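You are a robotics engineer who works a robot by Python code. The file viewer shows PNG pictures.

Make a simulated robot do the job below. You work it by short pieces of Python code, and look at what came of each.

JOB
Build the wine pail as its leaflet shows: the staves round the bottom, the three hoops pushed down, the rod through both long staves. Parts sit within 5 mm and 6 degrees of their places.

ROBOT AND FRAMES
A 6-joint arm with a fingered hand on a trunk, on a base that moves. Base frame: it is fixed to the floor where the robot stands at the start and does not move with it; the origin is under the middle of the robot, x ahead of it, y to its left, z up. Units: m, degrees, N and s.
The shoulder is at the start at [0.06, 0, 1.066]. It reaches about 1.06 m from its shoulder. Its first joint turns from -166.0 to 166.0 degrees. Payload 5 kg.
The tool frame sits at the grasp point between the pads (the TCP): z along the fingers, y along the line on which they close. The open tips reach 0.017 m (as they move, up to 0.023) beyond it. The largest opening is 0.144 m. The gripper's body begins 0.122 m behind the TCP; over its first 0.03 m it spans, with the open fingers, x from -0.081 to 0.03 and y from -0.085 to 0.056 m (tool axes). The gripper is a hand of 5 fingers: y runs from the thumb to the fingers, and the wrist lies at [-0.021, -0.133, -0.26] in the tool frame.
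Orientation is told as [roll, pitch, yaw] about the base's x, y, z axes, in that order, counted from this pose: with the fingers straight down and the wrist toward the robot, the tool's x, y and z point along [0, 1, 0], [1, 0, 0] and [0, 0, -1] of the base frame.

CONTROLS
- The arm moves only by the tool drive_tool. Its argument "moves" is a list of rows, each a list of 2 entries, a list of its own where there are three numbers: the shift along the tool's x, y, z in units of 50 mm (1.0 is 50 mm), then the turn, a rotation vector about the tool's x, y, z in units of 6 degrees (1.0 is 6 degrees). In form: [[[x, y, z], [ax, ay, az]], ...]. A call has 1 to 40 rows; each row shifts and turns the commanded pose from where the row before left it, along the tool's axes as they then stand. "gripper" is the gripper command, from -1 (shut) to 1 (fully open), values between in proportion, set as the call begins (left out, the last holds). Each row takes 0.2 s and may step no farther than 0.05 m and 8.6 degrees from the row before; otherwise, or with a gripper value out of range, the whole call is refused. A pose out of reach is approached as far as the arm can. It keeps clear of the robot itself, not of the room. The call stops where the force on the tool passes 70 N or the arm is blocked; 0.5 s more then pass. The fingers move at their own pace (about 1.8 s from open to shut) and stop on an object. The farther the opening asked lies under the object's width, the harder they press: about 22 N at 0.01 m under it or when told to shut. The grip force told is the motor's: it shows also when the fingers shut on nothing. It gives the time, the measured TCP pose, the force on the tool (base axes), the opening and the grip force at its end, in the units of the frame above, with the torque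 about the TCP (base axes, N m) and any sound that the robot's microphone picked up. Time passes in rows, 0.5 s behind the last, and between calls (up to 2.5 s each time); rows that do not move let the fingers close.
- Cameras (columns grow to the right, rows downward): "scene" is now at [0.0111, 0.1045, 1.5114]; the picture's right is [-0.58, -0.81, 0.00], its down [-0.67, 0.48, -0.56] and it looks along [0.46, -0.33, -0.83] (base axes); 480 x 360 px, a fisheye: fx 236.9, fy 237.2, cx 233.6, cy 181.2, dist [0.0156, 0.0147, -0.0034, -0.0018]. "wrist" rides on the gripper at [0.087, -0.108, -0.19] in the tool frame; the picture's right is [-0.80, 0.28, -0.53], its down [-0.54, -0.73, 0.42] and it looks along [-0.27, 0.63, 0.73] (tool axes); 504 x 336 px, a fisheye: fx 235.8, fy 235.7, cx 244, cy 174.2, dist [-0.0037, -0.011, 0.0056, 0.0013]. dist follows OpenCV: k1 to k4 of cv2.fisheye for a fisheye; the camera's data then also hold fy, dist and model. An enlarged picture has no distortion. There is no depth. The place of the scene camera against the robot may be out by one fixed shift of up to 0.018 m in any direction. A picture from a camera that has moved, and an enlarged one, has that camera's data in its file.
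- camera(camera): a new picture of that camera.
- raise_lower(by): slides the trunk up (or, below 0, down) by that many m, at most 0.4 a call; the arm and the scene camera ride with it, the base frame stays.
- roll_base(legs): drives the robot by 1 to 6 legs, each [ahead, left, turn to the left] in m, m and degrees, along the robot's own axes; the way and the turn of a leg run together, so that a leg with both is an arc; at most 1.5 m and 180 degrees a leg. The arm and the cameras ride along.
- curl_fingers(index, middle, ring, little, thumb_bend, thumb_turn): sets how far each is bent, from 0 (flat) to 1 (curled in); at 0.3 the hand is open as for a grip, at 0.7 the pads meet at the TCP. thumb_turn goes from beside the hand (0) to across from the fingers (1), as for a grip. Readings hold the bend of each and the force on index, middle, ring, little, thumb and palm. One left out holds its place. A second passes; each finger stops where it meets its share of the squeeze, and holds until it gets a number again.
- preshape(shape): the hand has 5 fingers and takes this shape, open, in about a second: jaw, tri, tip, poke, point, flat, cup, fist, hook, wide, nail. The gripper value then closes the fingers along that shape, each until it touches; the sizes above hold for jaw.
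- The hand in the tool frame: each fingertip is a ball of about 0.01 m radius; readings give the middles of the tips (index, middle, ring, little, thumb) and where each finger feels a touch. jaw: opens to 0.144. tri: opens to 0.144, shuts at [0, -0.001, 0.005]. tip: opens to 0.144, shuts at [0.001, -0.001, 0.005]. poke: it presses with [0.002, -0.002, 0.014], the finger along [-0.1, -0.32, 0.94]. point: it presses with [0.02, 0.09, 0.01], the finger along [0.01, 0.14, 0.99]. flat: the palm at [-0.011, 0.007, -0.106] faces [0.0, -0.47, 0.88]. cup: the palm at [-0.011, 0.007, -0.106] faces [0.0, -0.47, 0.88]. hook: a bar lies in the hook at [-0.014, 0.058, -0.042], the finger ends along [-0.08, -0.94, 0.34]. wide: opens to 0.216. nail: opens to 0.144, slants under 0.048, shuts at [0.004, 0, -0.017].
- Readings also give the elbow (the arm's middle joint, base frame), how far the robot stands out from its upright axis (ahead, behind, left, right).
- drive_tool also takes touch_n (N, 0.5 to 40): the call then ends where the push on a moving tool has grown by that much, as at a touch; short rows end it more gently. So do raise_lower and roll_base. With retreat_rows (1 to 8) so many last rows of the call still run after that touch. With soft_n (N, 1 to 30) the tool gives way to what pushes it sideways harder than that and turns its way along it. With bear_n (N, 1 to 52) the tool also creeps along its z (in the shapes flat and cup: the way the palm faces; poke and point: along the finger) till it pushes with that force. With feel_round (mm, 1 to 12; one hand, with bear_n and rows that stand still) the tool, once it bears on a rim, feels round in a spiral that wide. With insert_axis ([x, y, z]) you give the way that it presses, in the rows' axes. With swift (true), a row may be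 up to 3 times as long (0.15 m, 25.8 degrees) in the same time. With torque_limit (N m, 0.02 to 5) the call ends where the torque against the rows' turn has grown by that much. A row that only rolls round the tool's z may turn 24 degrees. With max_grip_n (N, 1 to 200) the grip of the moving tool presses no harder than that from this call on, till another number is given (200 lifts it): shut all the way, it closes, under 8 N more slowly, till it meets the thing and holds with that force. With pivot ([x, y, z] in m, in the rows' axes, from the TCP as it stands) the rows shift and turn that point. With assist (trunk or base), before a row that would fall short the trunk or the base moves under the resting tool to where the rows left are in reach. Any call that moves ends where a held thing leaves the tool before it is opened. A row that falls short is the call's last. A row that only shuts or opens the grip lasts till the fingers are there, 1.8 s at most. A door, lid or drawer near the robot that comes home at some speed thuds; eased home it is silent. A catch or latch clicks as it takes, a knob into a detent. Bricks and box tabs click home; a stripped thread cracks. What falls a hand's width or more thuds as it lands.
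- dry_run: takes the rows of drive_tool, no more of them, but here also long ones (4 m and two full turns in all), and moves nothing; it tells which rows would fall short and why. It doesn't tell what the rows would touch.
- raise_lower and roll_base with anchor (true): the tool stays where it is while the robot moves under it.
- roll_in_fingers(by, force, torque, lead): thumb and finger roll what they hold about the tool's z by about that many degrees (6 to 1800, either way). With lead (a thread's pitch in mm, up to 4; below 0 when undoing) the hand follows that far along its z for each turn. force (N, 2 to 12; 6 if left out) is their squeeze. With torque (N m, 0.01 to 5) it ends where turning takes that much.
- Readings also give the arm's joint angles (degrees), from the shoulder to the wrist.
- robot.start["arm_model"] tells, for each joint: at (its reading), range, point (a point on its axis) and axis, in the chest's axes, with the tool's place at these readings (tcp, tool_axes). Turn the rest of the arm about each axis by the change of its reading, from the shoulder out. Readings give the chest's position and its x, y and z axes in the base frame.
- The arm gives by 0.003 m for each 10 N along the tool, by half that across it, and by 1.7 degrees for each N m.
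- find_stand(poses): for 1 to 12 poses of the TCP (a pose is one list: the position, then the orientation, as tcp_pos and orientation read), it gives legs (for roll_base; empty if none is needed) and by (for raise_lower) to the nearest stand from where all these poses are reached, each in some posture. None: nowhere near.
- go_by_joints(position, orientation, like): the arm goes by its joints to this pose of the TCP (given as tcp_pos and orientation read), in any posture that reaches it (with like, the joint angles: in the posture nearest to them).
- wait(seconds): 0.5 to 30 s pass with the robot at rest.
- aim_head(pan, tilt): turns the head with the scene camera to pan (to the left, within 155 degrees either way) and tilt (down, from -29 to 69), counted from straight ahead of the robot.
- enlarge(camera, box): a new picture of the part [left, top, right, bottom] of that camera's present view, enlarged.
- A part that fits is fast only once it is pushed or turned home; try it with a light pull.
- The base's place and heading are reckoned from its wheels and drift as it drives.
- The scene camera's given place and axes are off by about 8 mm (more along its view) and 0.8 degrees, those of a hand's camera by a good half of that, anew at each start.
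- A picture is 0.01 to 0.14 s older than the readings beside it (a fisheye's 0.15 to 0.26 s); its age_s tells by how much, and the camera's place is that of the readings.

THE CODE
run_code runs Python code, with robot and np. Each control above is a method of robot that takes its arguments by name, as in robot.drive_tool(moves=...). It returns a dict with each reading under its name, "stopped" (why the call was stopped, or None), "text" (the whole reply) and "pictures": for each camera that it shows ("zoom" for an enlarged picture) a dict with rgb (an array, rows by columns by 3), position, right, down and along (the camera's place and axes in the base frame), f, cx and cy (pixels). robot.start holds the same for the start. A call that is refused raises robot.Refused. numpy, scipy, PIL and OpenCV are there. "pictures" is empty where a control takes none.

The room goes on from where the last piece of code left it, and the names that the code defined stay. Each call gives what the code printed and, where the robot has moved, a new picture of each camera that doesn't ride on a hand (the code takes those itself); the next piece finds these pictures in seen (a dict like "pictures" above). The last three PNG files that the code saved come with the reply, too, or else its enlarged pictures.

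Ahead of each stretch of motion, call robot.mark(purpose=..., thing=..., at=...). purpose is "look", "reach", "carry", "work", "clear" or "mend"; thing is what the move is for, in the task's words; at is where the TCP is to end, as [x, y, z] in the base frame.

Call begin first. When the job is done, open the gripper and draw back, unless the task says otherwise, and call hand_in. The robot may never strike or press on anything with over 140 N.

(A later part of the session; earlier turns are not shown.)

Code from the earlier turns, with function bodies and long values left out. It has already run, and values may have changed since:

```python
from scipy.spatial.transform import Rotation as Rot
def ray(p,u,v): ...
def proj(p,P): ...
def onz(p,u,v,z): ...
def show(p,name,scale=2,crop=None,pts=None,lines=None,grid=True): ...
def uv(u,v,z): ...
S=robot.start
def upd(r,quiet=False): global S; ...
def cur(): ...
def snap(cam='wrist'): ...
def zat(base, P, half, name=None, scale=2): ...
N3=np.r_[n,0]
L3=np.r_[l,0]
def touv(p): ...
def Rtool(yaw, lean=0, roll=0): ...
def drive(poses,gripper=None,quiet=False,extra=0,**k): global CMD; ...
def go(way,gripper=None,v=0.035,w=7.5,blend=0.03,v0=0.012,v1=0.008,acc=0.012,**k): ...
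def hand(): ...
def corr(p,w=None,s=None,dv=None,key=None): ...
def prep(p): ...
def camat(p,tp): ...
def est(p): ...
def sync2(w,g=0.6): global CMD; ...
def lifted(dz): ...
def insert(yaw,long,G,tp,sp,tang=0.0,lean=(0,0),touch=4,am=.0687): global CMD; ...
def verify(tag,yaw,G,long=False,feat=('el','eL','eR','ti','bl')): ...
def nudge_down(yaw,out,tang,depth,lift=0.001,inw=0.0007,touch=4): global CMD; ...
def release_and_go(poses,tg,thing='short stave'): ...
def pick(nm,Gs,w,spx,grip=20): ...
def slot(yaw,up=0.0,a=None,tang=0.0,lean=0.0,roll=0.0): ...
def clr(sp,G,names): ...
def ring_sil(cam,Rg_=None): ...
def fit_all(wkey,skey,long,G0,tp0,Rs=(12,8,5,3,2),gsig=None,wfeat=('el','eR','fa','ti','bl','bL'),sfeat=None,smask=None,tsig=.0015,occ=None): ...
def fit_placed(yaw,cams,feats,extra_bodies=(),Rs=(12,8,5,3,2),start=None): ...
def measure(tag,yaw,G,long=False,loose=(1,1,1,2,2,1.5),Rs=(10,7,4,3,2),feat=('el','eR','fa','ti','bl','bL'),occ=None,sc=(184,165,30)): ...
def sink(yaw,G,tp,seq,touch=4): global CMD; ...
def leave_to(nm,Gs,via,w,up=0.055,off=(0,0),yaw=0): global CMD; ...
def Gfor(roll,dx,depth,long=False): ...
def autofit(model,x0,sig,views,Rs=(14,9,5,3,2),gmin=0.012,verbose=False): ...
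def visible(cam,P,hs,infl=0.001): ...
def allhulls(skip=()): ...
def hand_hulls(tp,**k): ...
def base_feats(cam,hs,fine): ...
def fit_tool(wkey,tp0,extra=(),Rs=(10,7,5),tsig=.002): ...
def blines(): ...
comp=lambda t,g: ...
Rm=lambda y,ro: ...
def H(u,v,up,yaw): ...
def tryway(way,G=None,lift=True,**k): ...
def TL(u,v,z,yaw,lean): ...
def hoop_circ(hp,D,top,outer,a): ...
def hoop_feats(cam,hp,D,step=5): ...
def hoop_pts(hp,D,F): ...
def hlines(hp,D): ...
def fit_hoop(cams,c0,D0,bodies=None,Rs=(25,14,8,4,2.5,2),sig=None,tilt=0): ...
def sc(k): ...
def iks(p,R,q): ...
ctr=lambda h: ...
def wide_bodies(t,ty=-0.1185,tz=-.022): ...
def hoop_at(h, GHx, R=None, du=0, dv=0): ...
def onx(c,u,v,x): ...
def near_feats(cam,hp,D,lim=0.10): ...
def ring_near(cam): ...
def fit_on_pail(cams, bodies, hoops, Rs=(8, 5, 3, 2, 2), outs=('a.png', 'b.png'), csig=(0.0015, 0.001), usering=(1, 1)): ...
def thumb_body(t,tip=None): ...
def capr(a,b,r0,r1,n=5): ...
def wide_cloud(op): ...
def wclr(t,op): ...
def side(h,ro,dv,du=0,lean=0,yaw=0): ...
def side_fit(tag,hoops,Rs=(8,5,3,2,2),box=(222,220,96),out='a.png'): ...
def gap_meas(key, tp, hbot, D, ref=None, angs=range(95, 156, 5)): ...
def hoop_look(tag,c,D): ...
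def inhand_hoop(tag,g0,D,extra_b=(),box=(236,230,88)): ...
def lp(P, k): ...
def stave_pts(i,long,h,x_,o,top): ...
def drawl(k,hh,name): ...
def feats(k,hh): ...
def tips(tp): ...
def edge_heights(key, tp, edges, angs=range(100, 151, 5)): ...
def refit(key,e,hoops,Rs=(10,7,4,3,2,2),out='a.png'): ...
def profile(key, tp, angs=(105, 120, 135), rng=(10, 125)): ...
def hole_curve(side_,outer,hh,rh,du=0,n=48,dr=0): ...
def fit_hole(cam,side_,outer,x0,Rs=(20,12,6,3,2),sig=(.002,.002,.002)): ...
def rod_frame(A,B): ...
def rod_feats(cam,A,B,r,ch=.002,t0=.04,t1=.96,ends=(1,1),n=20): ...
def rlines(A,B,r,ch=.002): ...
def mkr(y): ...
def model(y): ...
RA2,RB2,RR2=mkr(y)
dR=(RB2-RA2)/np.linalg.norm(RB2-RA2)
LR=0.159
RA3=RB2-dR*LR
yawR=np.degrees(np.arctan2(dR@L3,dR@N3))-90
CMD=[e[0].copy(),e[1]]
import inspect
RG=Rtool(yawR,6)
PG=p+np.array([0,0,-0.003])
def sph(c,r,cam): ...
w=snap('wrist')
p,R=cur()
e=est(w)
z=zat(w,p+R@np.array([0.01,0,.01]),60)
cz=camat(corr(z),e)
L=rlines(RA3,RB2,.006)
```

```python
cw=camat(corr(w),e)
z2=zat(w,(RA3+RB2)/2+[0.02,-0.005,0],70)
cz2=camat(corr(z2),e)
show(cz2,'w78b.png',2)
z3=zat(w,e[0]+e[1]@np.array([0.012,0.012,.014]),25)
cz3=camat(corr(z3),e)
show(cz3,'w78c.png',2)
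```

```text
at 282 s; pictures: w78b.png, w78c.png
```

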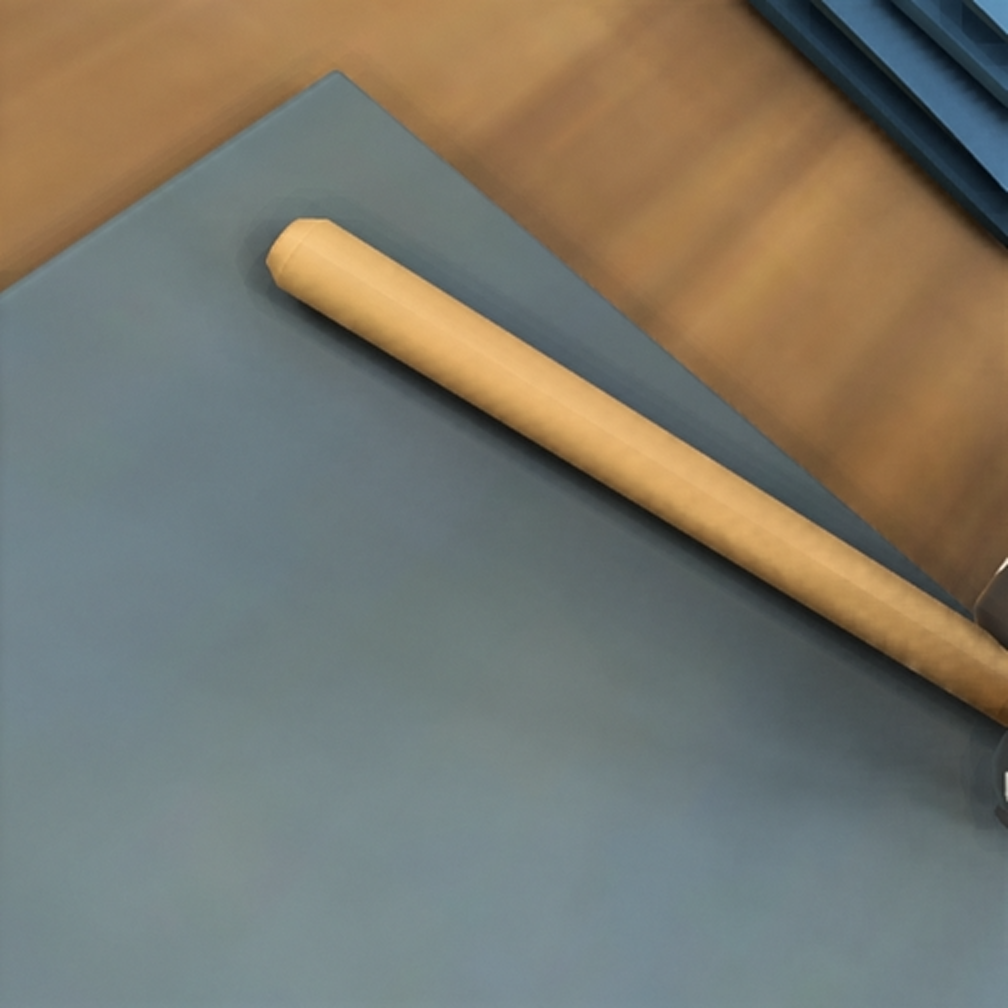

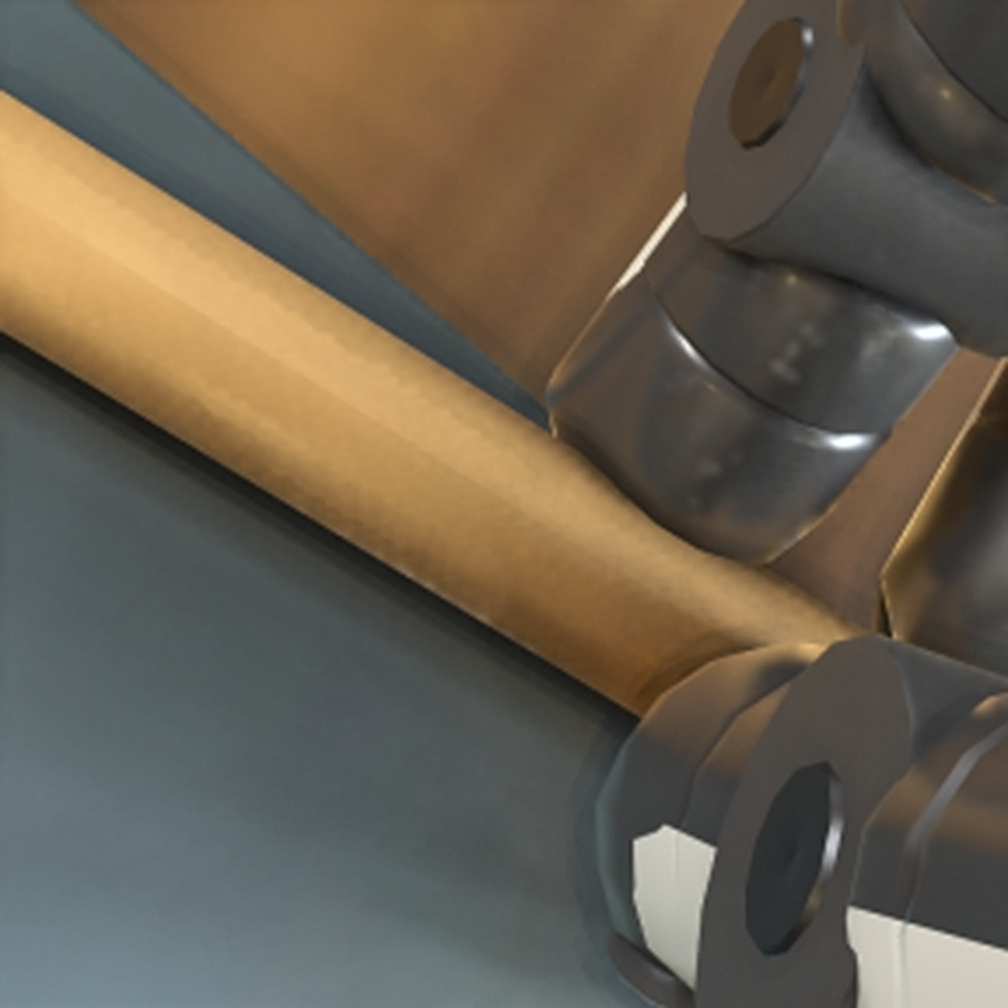

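```python
for px in [(340,70),(570,268),(740,414),(968,612)]:
    print('edge',touv(onz(cz2,px[0]/2-.25,px[1]/2-.25,.832)))
img=prep(cz2) if True else None
def mk(x):
    d=np.array([np.cos(x[3]),np.sin(x[3]),0])*np.cos(x[4])+np.array([0,0,np.sin(x[4])])
    Bq=x[:3];return Bq-d*LR,Bq
def model(x):
    A_,B_=mk(x);P,T=rod_feats(cz2,A_,B_,.006,t0=.25,t1=.96,ends=(0,1),n=25)
    return [(cz2,P,T,np.ones(len(P),bool))]
x0=np.r_[RB2+[0,-.007,0],np.arctan2(dR[1],dR[0]),0]
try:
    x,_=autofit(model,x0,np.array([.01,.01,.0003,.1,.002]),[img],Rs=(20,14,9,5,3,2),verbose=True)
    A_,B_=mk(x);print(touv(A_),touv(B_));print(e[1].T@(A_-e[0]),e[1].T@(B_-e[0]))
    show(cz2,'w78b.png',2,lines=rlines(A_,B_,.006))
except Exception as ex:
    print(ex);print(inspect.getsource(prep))
print(touv(e[0]))
```

```text
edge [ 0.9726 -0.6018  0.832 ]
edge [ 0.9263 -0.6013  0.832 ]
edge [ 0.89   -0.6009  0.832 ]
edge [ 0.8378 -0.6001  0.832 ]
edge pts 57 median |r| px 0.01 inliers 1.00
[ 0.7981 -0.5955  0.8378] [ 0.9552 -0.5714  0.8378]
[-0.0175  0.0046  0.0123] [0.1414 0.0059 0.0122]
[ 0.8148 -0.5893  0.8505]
at 282 s; pictures: w78b.png
```

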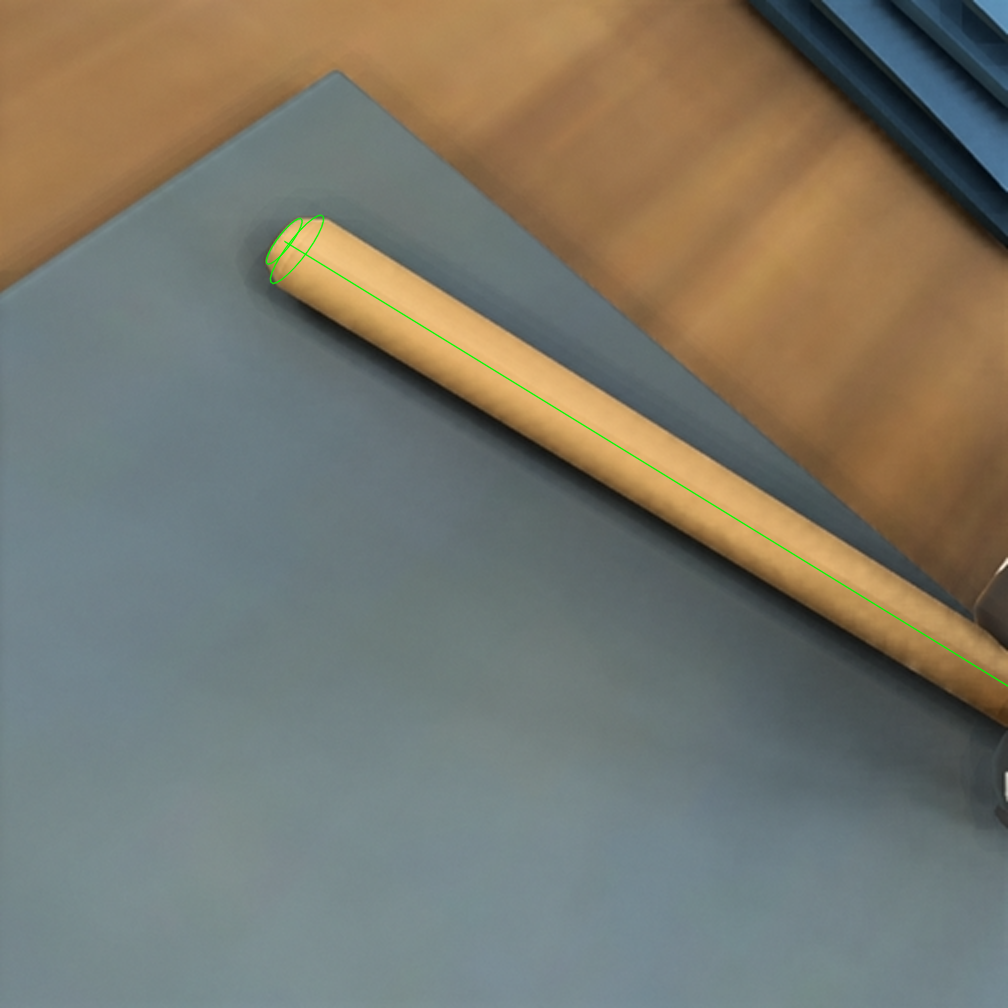

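```python
p,R=cur()
tgt=p+np.array([0,0,.005])+L3*0.001
robot.mark(purpose='carry',thing='rod',at=[round(float(x),4) for x in tgt])
r=go([(tgt,CMD[1])],v=0.003,v0=.003,v1=.002,extra=1)
hand();print(S.get('touch'),S['contact_force'],S['stopped'])
w=snap('wrist');p,R=cur();e=est(w)
z2=zat(w,e[0]+e[1]@np.array([0.075,0.005,.012]),80)
cz2=camat(corr(z2),e)
show(cz2,'w79b.png',2,lines=rlines(A_,B_,.006))
```

```text
{'stopped': 'stopped in row 5: the held thing left the tool; the commanded pose is now the measured one', 'clock': 283.4, 'tcp_pos': [0.6856, -0.7359, 0.8574], 'orientation': [-0.1, 5.8, -91.8], 'contact_force': [0.7, 0.1, 0.6], 'wrist_torque': [0.0, -0.01, 0.0], 'gripper_width': 0.0001, 'finger_force': 6.8, 'joint angles': [24.5, 36.0, 0.0, 75.2, -49.2, 63.8, 54.1], 'chest position': [0.0943, -0.2422, 0.9792]}
   touch : [None, [-0.0134, 0.0037, 0.0131], None, None, None]
   joints allow a turn about the tool's z of : [50.0, -130.0]
   stopped in row 5 : the held thing left the tool; the commanded pose is now the measured one
rows 5 uvz [ 0.8155 -0.5887  0.8574] err mm [0. 0. 0.] deg [0. 0. 0.]
{'shape': 'tri', 'bend': [0.7, 0.7, 0.95, 0.96, 0.7, 1.0], 'finger forces': [0.0, 0.3, 0.1, 0.0, 0.0, 0.0], 'fingertips': [[0.012, 0.0063, 0.0058], [-0.0132, 0.0093, 0.0055], [-0.0362, -0.0096, -0.0794], [-0.0519, -0.011, -0.0875], [0.0006, -0.0076, 0.004]], 'gripper_width': 0.0001, 'finger_force': 6.8}
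[None, [-0.0134, 0.0037, 0.0131], None, None, None] [0.7, 0.1, 0.6] stopped in row 5: the held thing left the tool; the commanded pose is now the measured one
at 283 s; pictures: scene, w79b.png
```

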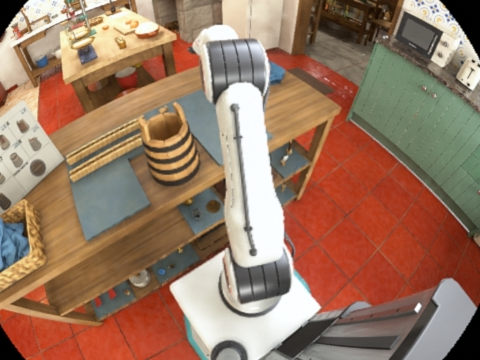

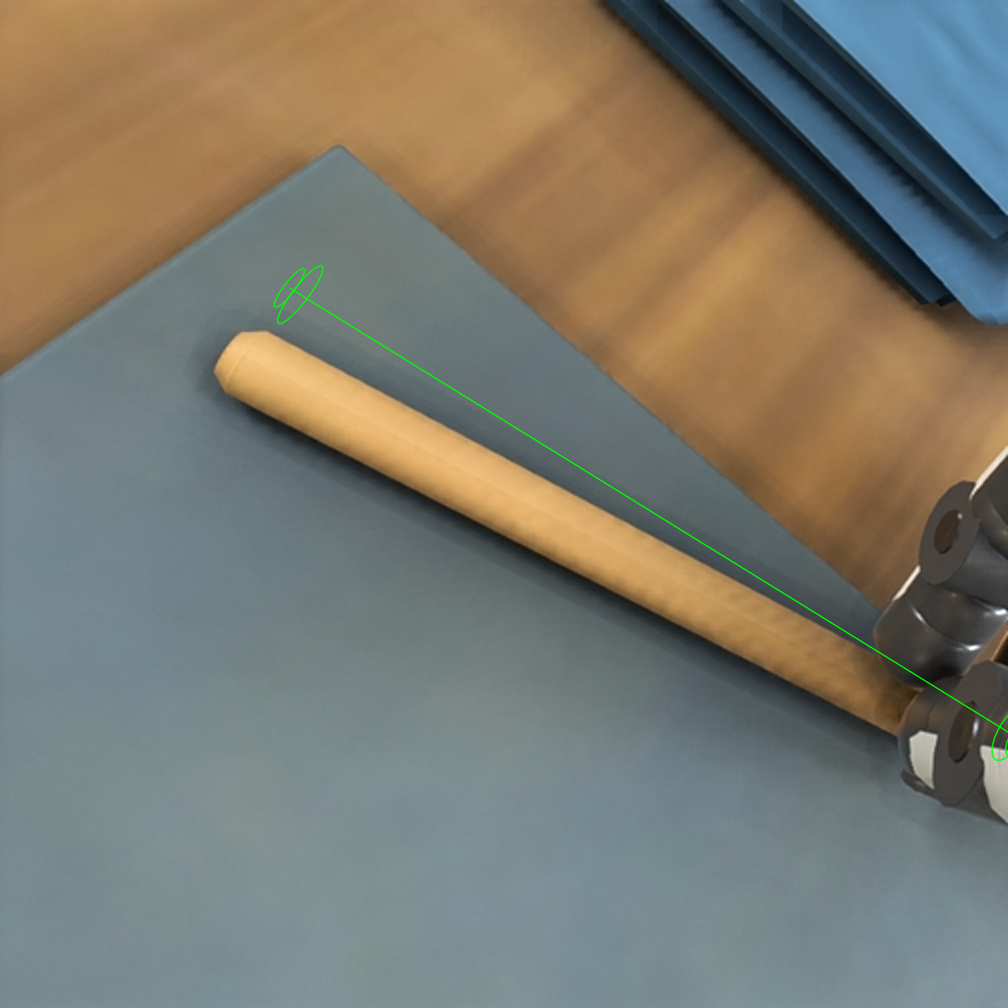

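```python
def fit_rod_mat(cams,Bpx,yaw0,t0=.25,verbose=True,zfree=.0003):
    imgs=[prep(c) for c in cams]
    def model(x):
        A_,B_=mk(x);out=[]
        for c in cams:
            P,T=rod_feats(c,A_,B_,.006,t0=t0,t1=.96,ends=(0,1),n=25);out.append((c,P,T,np.ones(len(P),bool)))
        return out
    x0=np.r_[Bpx,yaw0,0]
    x,_=autofit(model,x0,np.array([.01,.01,zfree,.1,.002]),imgs,Rs=(14,9,5,3,2),verbose=verbose)
    return mk(x)
Bq=onz(cz2,232/2,352/2,.8378);Aq=onz(cz2,850/2,675/2,.8378);dd=Bq-Aq
A4,B4=fit_rod_mat([cz2],Bq,np.arctan2(dd[1],dd[0]))
print(touv(A4),touv(B4));print(e[1].T@(A4-e[0]),e[1].T@(B4-e[0]))
show(cz2,'w79b.png',2,lines=rlines(A4,B4,.006))
w2=snap('wrist');show(camat(corr(w2),e),'w79.png',2,lines=rlines(A4,B4,.006))
```

```text
edge pts 57 median |r| px 0.24 inliers 1.00
[ 0.7976 -0.5905  0.8377] [ 0.9529 -0.5563  0.8378]
[-0.0186  0.0006  0.0192] [ 0.1402 -0.0077  0.0197]
at 283 s; pictures: w79b.png, w79.png
```

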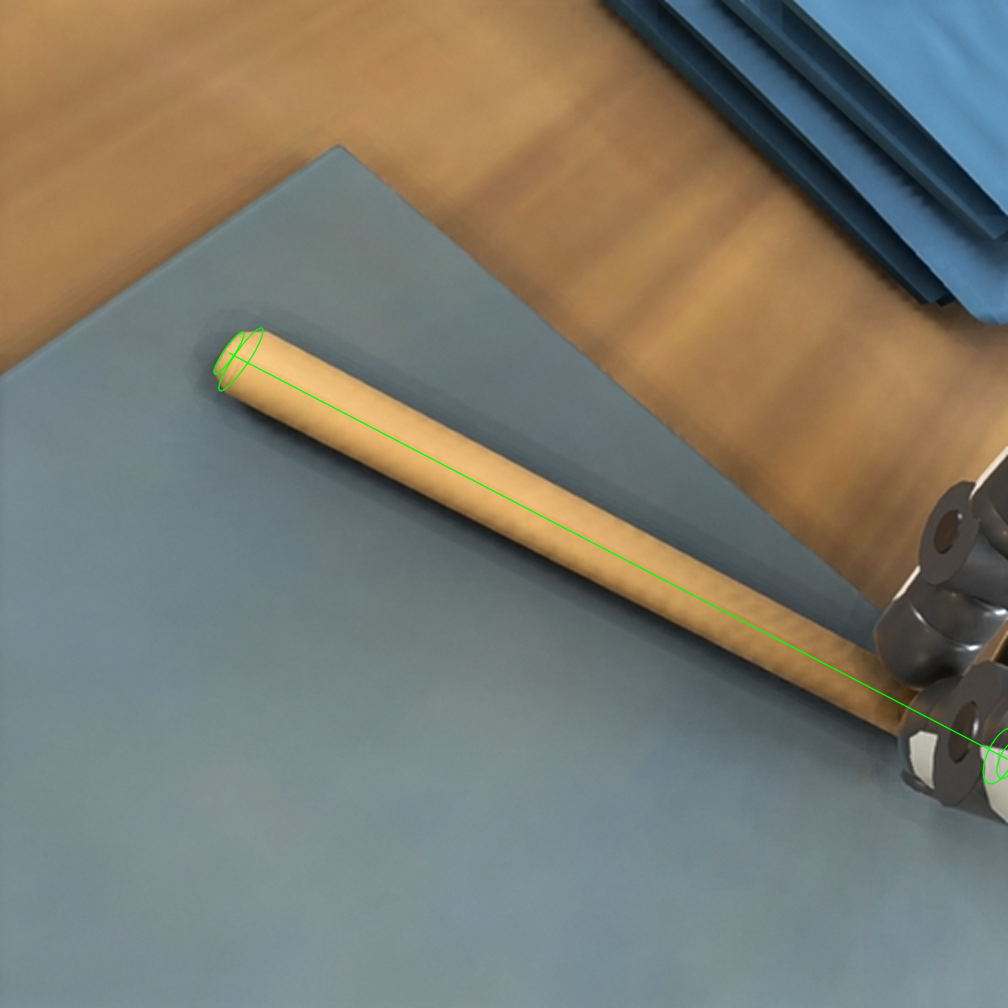

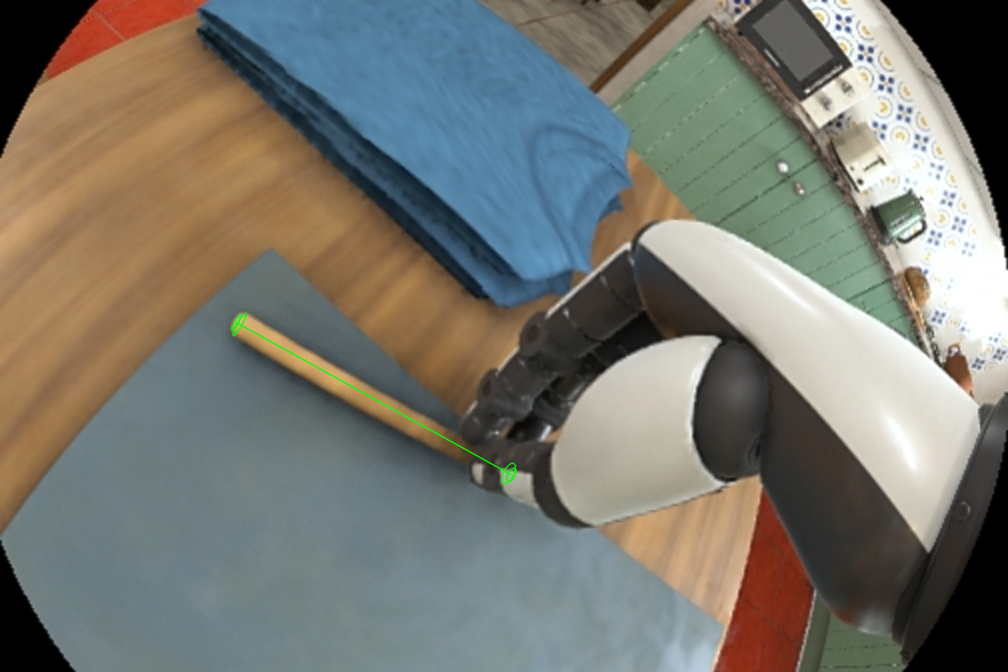

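```python
for px in [(200,48),(330,175),(490,305)]:
    print('cloth foot',touv(onz(camat(corr(w2),e),px[0]/2,px[1]/2,.820)))
d4=(B4-A4)/np.linalg.norm(B4-A4)
ang=np.degrees(np.arctan2(d4@L3,d4@N3));yawR2=ang-90
RN=Rtool(yawR2,0);print(yawR2,RN[:,0],d4)
G=A4+d4*.023
PN=G-RN@np.array([.004,0,0])+L3*.003;PN[2]=.885
robot.mark(purpose='mend',thing='rod',at=[round(float(x),4) for x in PN])
r=go([lifted(.012),(PN,RN)],v=0.014,v0=.005,blend=.008,w=4)
r=upd(robot.preshape(shape='nail'))
hand()
w=snap('wrist');show(w,'w80.png',2)
```

```text
cloth foot [ 1.1526 -0.6839  0.82  ]
cloth foot [ 0.9909 -0.6736  0.82  ]
cloth foot [ 0.8578 -0.6817  0.82  ]
-77.56932704056813 [0.9998 0.0215 0.    ] [0.9998 0.0215 0.0001]
{'stopped': None, 'clock': 284.7, 'tcp_pos': [0.6897, -0.7304, 0.8852], 'orientation': [-0.1, 0.0, -88.4], 'contact_force': [0.3, 0.2, -0.3], 'wrist_torque': [-0.02, 0.03, 0.0], 'gripper_width': 0.0001, 'finger_force': 15.1, 'joint angles': [22.3, 31.9, 0.0, 79.6, -55.1, 60.8, 58.4], 'chest position': [0.0943, -0.2421, 0.9792]}
   joints allow a turn about the tool's z of : [60.0, -40.0]
rows 4 uvz [ 0.8184 -0.5825  0.8852] err mm [2.3728 0.4304 0.2   ] deg [-0.0025  0.1     0.3693]
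{'stopped': None, 'clock': 285.6, 'tcp_pos': [0.6899, -0.7303, 0.885], 'orientation': [-0.1, 0.0, -88.5], 'contact_force': [0.7, 0.1, -0.9], 'wrist_torque': [0.01, -0.01, -0.01], 'gripper_width': 0.1361, 'finger_force': 0.1, 'joint angles': [22.3, 31.9, 0.0, 79.6, -55.0, 60.9, 58.4], 'chest position': [0.0943, -0.2421, 0.9792]}
{'shape': 'nail', 'bend': [0.32, 0.91, 0.96, 0.98, 0.3, 0.98], 'finger forces': [0.1, 0.0, 0.0, 0.1, 0.0, 0.0], 'fingertips': [[0.0007, 0.0751, 0.006], [-0.0116, -0.0081, -0.0618], [-0.0353, -0.0101, -0.0808], [-0.0522, -0.0128, -0.0919], [0.0003, -0.0769, 0.0057]], 'gripper_width': 0.1361, 'finger_force': 0.1}
at 286 s; pictures: scene, w80.png
```

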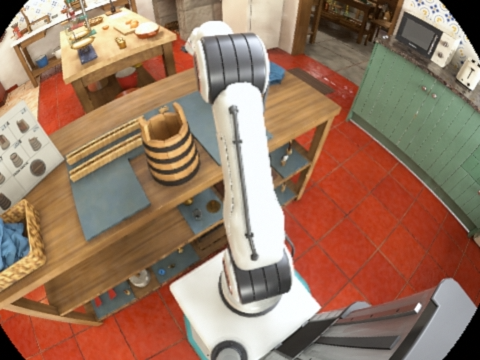

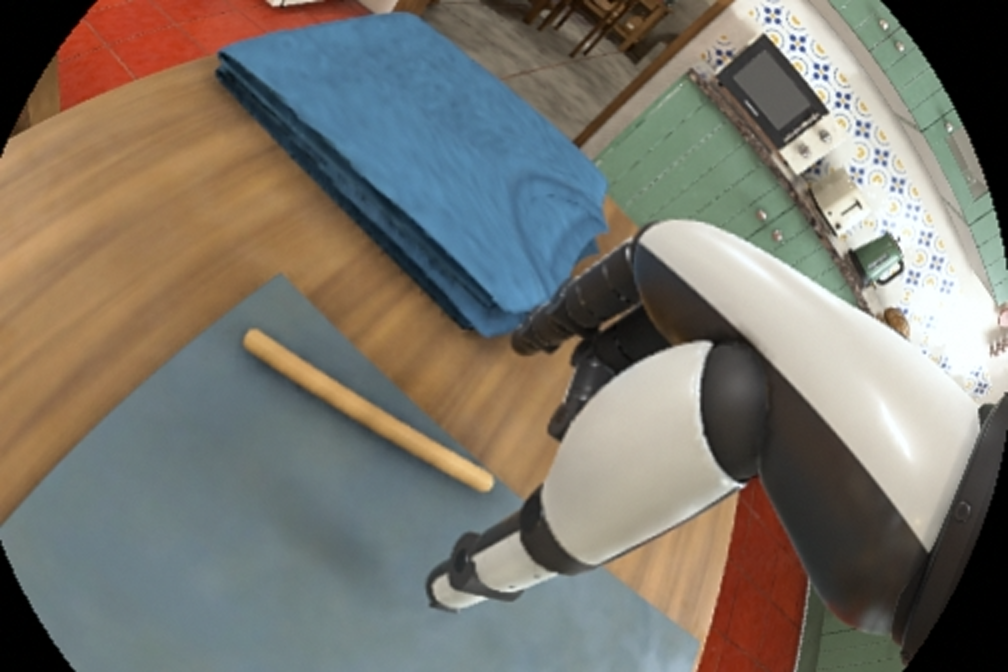

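```python
e=est(w)
z2=zat(w,(A4+B4)/2,80);cz2=camat(corr(z2),e)
def fit_rod_mat(cams,B0,yaw0,t0=.05,ends=(1,1),verbose=True,zfree=.0003,Rs=(14,9,5,3,2)):
    imgs=[prep(c) for c in cams]
    def model(x):
        A_,B_=mk(x);out=[]
        for c in cams:
            P,T=rod_feats(c,A_,B_,.006,t0=t0,t1=.96,ends=ends,n=25);out.append((c,P,T,np.ones(len(P),bool)))
        return out
    x0=np.r_[B0,yaw0,0]
    x,_=autofit(model,x0,np.array([.01,.01,zfree,.1,.002]),imgs,Rs=Rs,verbose=verbose)
    return mk(x)
A5,B5=fit_rod_mat([cz2],B4,np.arctan2(d4[1],d4[0]),Rs=(24,14,9,5,3,2))
print(touv(A5),touv(B5));print(e[1].T@(A5-e[0]),e[1].T@(B5-e[0]))
for px in [(281,274),(400,395),(520,497)]:
    print('edge',touv(onz(camat(corr(w),e),px[0]/2-.25,px[1]/2-.25,.832)))
show(cz2,'w80b.png',2,lines=rlines(A5,B5,.006)+[np.array([uv(.75,-.5993,.832),uv(.97,-.6018,.832)])])
```

```text
edge pts 64 median |r| px 0.00 inliers 1.00
[ 0.7981 -0.589   0.8379] [ 0.9533 -0.5544  0.8379]
[-0.0223  0.0021  0.0468] [0.1367 0.0023 0.0467]
edge [ 0.9722 -0.6002  0.832 ]
edge [ 0.8713 -0.5975  0.832 ]
edge [ 0.7746 -0.5998  0.832 ]
at 286 s; pictures: w80b.png
```

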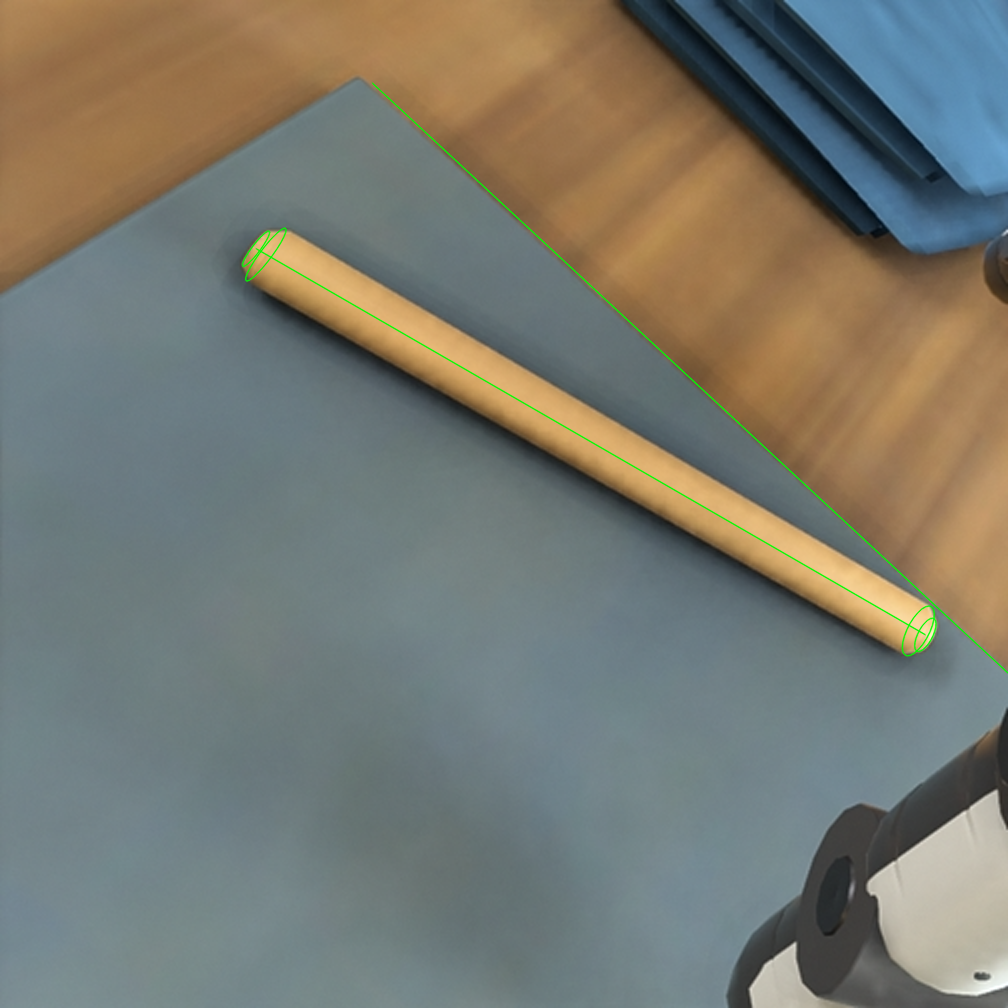

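```python
CMD=[CMD[0],CMD[1]]
tgt=CMD[0].copy();tgt[2]=.860
robot.mark(purpose='reach',thing='rod',at=[round(float(x),4) for x in (tgt[0],tgt[1],.832)])
r=drive([(CMD[0]+(tgt-CMD[0])*s_,CMD[1]) for s_ in np.array([.08,.2,.34,.48,.62,.76,.89,1.0])],gripper=-0.69)
hand()
w=snap('wrist');e=est(w)
z=zat(w,e[0]+e[1]@np.array([0.005,0,.0]),50);cz=camat(corr(z),e)
L=rlines(A5,B5,.006)+[sph(e[0]+e[1]@np.array(t),.01,cz) for t in (S['fingertips'][0],S['fingertips'][4])]
show(cz,'w81z.png',2,lines=L)
```

```text
{'stopped': None, 'clock': 287.9, 'tcp_pos': [0.6883, -0.7313, 0.8596], 'orientation': [-0.1, 0.0, -88.5], 'contact_force': [0.3, 0.5, -0.2], 'wrist_torque': [-0.01, -0.01, 0.01], 'gripper_width': 0.0268, 'finger_force': 0.9, 'joint angles': [22.4, 33.0, 0.0, 81.5, -55.7, 58.0, 61.7], 'chest position': [0.0943, -0.2421, 0.9792]}
   joints allow a turn about the tool's z of : [60.0, -40.0]
rows 8 uvz [ 0.8172 -0.5837  0.8596] err mm [ 0.9728 -0.4696 -0.4   ] deg [-0.0024  0.1     0.2693]
{'shape': 'nail', 'bend': [0.72, 0.93, 0.95, 0.96, 0.48, 1.0], 'finger forces': [0.1, 0.0, 0.1, 0.0, 0.0, 0.0], 'fingertips': [[0.0024, 0.0223, -0.0166], [-0.0125, -0.0047, -0.0672], [-0.0347, -0.0099, -0.0781], [-0.0504, -0.0114, -0.0877], [0.0035, -0.0254, -0.0181]], 'gripper_width': 0.0268, 'finger_force': 0.9}
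at 288 s; pictures: scene, w81z.png
```

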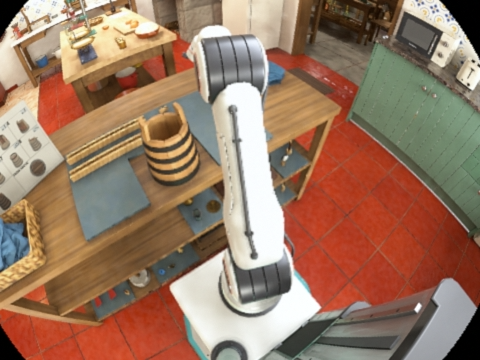

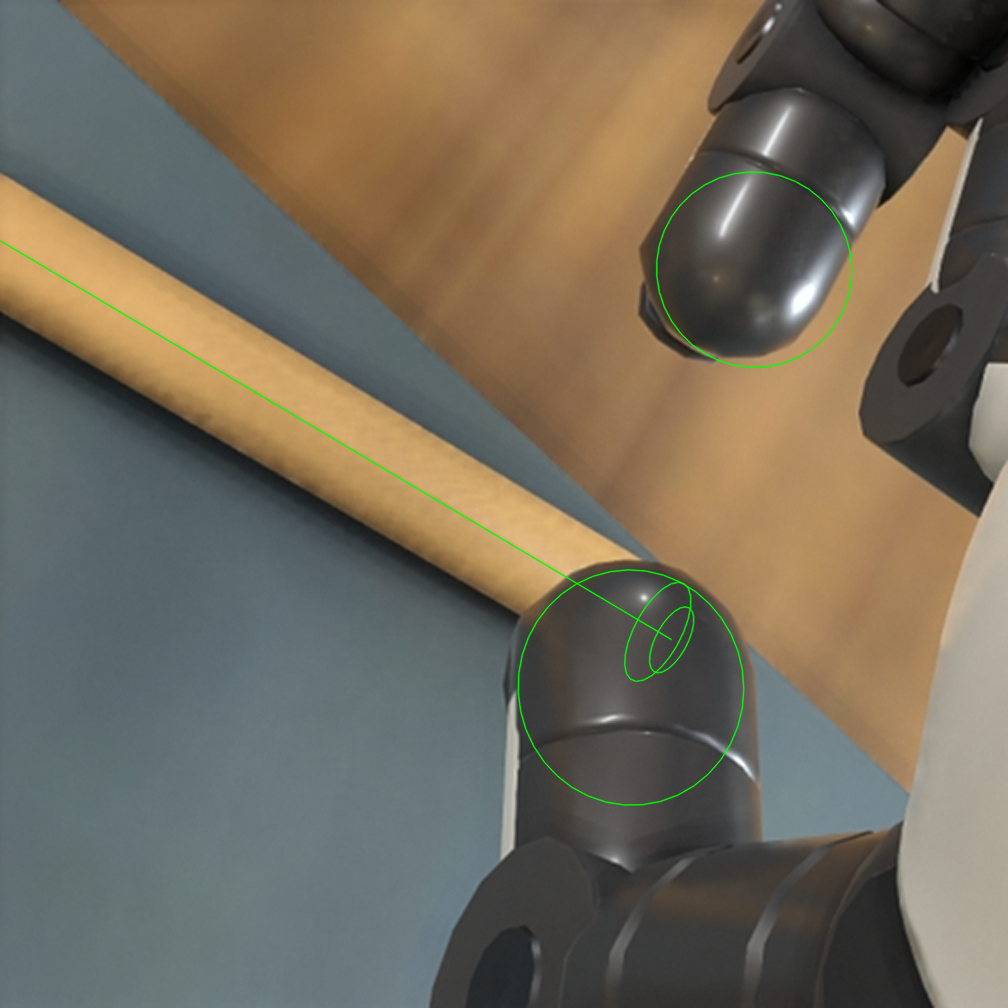

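```python
r=robot.camera(camera='wrist');print({k:v for k,v in r.items() if k not in('pictures','text')})
w=snap('wrist');e=est(w)
z=zat(w,e[0]+e[1]@np.array([0.003,0.0,-.012]),36);cz=camat(corr(z),e)
show(cz,'w81y.png',2)
print(e[1].T@(A5-e[0]),e[1].T@(B5-e[0]),touv(e[0]))
```

```text
{'stopped': None, 'taken': ''}
[-0.0208  0.0012  0.0212] [0.1382 0.0015 0.0211] [ 0.8182 -0.5833  0.8591]
at 288 s; pictures: w81y.png
```

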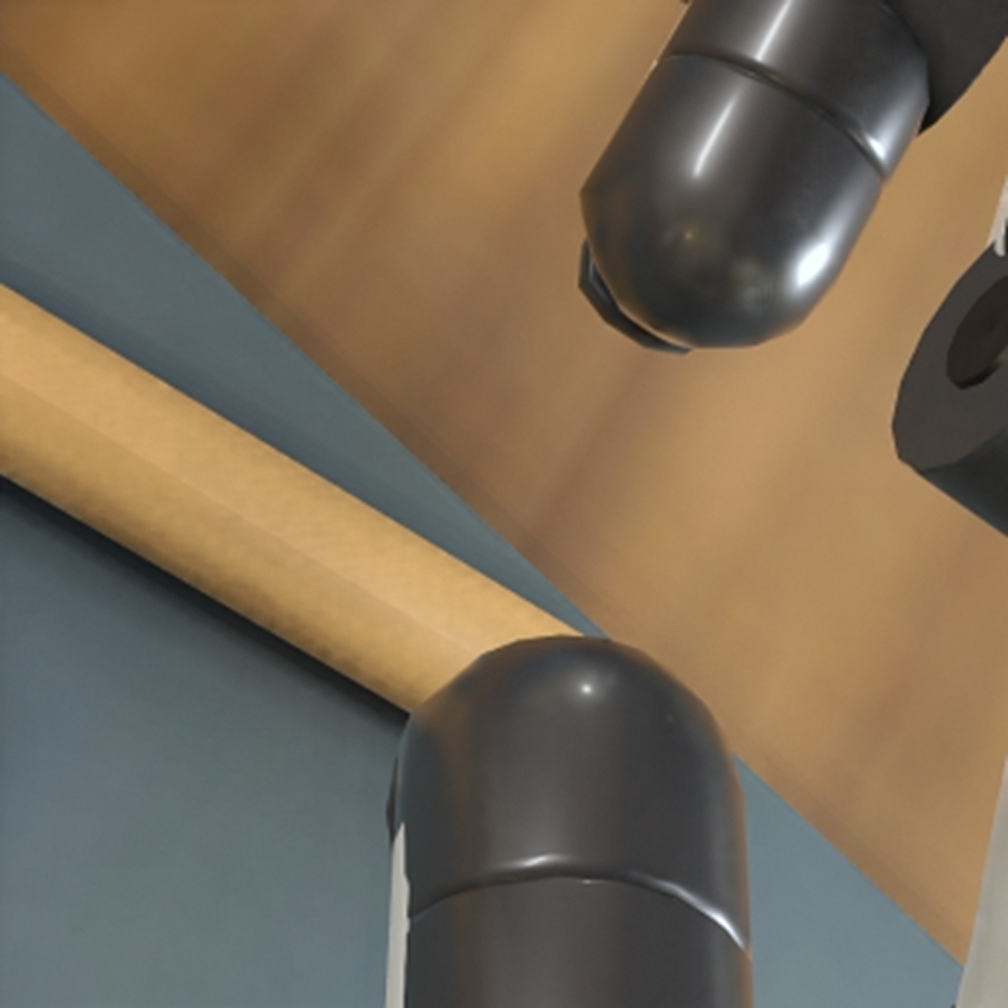

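```python
ct=camat(corr(z),(np.zeros(3),np.eye(3)))
def onx(c,u,v,x):
    o,d=ray(c,u/2-.25,v/2-.25);return o+d*(x-o[0])/d[0]
for nm,px in [('ball',(715,228)),('nail mid',(628,330)),('nail c1',(580,285)),('nail c2',(680,352)),('seam mid',(775,115))]:
    print(nm,[ (onx(ct,*px,x_)*1000).round(1) for x_ in (-.002,.0024,.007)])
for t in (S['fingertips'][0],S['fingertips'][4]):print(proj(ct,np.array(t))*2+.5, np.linalg.norm(np.array(t)-ct['position']),ct['f']*2)
for nm,px in [('thumb ball',(572,805)),('seam',(570,960))]:
    print(nm,[ (onx(ct,*px,x_)*1000).round(1) for x_ in (-.002,.0035,.007)])
```

```text
ball [array([-2. , 29.6, -4.6]), array([  2.4,  23.2, -13. ]), array([  7. ,  16.5, -21.8])]
nail mid [array([-2. , 23.5,  4.5]), array([ 2.4, 17.4, -4.3]), array([  7. ,  11.1, -13.5])]
nail c1 [array([-2. , 32.2, 15.4]), array([ 2.4, 25.7,  6. ]), array([ 7. , 18.9, -3.7])]
nail c2 [array([-2. , 17.9, -4.8]), array([  2.4,  12.1, -13.2]), array([  7.,   6., -22.])]
seam mid [array([-2. , 38.8, -8.9]), array([  2.4,  32. , -17.1]), array([  7. ,  24.9, -25.6])]
[[741.1893 221.2044]] 0.22796828260447402 3117.4
[[566.5162 812.5856]] 0.20326251425170264 3117.4
thumb ball [array([ -2. , -19.9,  -8.3]), array([  3.5, -25. , -18.5]), array([  7. , -28.2, -25. ])]
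seam [array([ -2. , -31.8, -13.7]), array([  3.5, -36.1, -23.6]), array([  7. , -38.9, -29.9])]
at 288 s; pictures: none, as the robot has not moved
```

```python
sync2(w)
tgt=e[0]-e[1][:,1]*.0018;tgt[2]=.839
r=go([(tgt,RN)],gripper=-0.745,v=0.007,v0=.005,v1=.004,acc=.003,extra=1)
hand();print(S.get('touch'))
w=snap('wrist');e=est(w)
z=zat(w,e[0]+e[1]@np.array([0.003,0.0,-.012]),36);cz=camat(corr(z),e)
edgeL=np.array([uv(.75,-.5980,.832),uv(.97,-.6002,.832)])
show(cz,'w82y.png',2,lines=rlines(A5,B5,.006)+[edgeL])
print(e[1].T@(A5-e[0]),e[1].T@(B5-e[0]),touv(e[0]))
```

```text
{'stopped': None, 'clock': 289.3, 'tcp_pos': [0.6888, -0.7268, 0.8378], 'orientation': [0.0, 0.0, -88.5], 'contact_force': [-0.9, -0.2, 0.0], 'wrist_torque': [-0.02, 0.0, 0.03], 'gripper_width': 0.0175, 'finger_force': 0.1, 'joint angles': [22.2, 34.0, 0.0, 82.9, -56.5, 55.9, 64.6], 'chest position': [0.0944, -0.2421, 0.9792]}
   joints allow a turn about the tool's z of : [60.0, -40.0]
rows 5 uvz [ 0.8169 -0.5792  0.8378] err mm [-0.4624  2.466  -1.2   ] deg [-0.      0.      0.2693]
{'shape': 'nail', 'bend': [0.72, 0.93, 0.95, 0.96, 0.5, 1.0], 'finger forces': [0.0, 0.0, 0.0, 0.0, 0.0, 0.0], 'fingertips': [[0.0039, 0.0206, -0.0149], [-0.0125, -0.0047, -0.0672], [-0.0348, -0.0102, -0.0787], [-0.0519, -0.0123, -0.0881], [0.0028, -0.0217, -0.0167]], 'gripper_width': 0.0175, 'finger_force': 0.1}
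None
[-0.0213  0.0046 -0.0005] [ 0.1377  0.0049 -0.0004] [ 0.8179 -0.5798  0.8375]
at 289 s; pictures: scene, w82y.png
```

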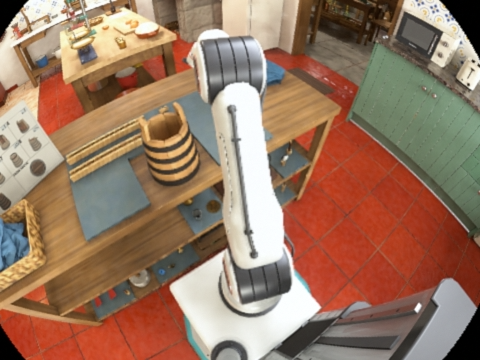

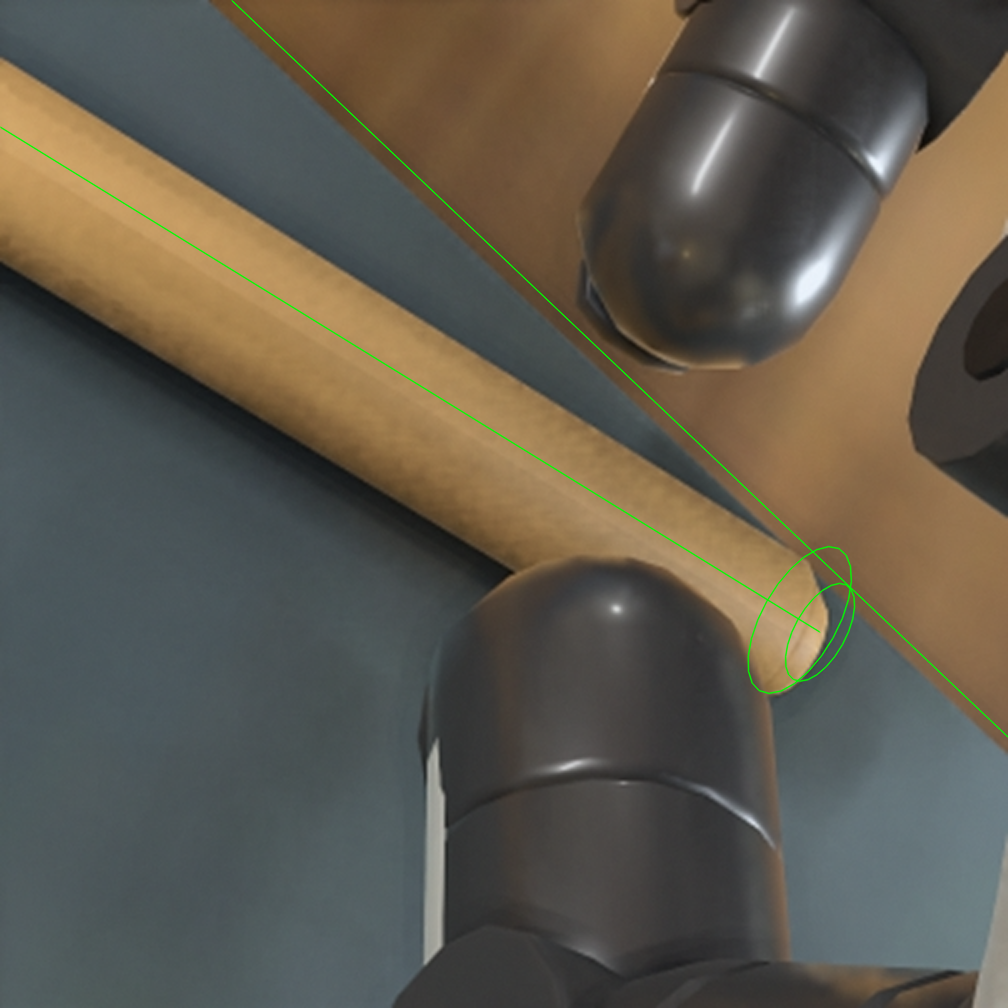

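```python
p,R=cur()
tgt=CMD[0].copy();tgt[2]=.8235
r=go([(tgt,RN)],v=0.0018,v0=.0018,v1=.0015,touch_n=2.0)
hand();print(S.get('touch'),S['contact_force'])
w=snap('wrist');e=est(w)
z=zat(w,e[0]+e[1]@np.array([0.003,0.0,-.012]),36);cz=camat(corr(z),e)
show(cz,'w83y.png',2,lines=rlines(A5,B5,.006)+[edgeL])
print(e[1].T@(A5-e[0]),e[1].T@(B5-e[0]),touv(e[0]))
```

```text
{'stopped': "stopped in row 9: the force on the tool changed by as much as was asked; the commanded pose now lies on the row's line, as far along as the tool got", 'clock': 291.7, 'tcp_pos': [0.6894, -0.7272, 0.8262], 'orientation': [0.0, 0.0, -88.5], 'contact_force': [1.0, 0.3, 1.2], 'wrist_torque': [-0.03, 0.01, -0.03], 'gripper_width': 0.0183, 'finger_force': 0.0, 'joint angles': [22.2, 34.8, 0.0, 83.3, -56.9, 54.8, 66.1], 'chest position': [0.0943, -0.2421, 0.9792]}
   joints allow a turn about the tool's z of : [60.0, -30.0]
   stopped in row 9 : the force on the tool changed by as much as was asked; the commanded pose now lies on the row's line, as far along as the tool got
rows 9 uvz [ 0.8175 -0.5794  0.8262] err mm [0. 0. 0.] deg [0. 0. 0.]
{'shape': 'nail', 'bend': [0.73, 0.93, 0.95, 0.96, 0.5, 1.0], 'finger forces': [0.1, 0.1, 0.1, 0.1, 0.1, 0.1], 'fingertips': [[0.004, 0.0205, -0.016], [-0.0125, -0.0047, -0.0672], [-0.0348, -0.0102, -0.0787], [-0.0519, -0.0123, -0.0881], [0.0028, -0.0217, -0.0167]], 'gripper_width': 0.0183, 'finger_force': 0.0}
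None [1.0, 0.3, 1.2]
[-0.0216  0.0041 -0.0118] [ 0.1374  0.0044 -0.0119] [ 0.8182 -0.5802  0.8261]
at 292 s; pictures: scene, w83y.png
```

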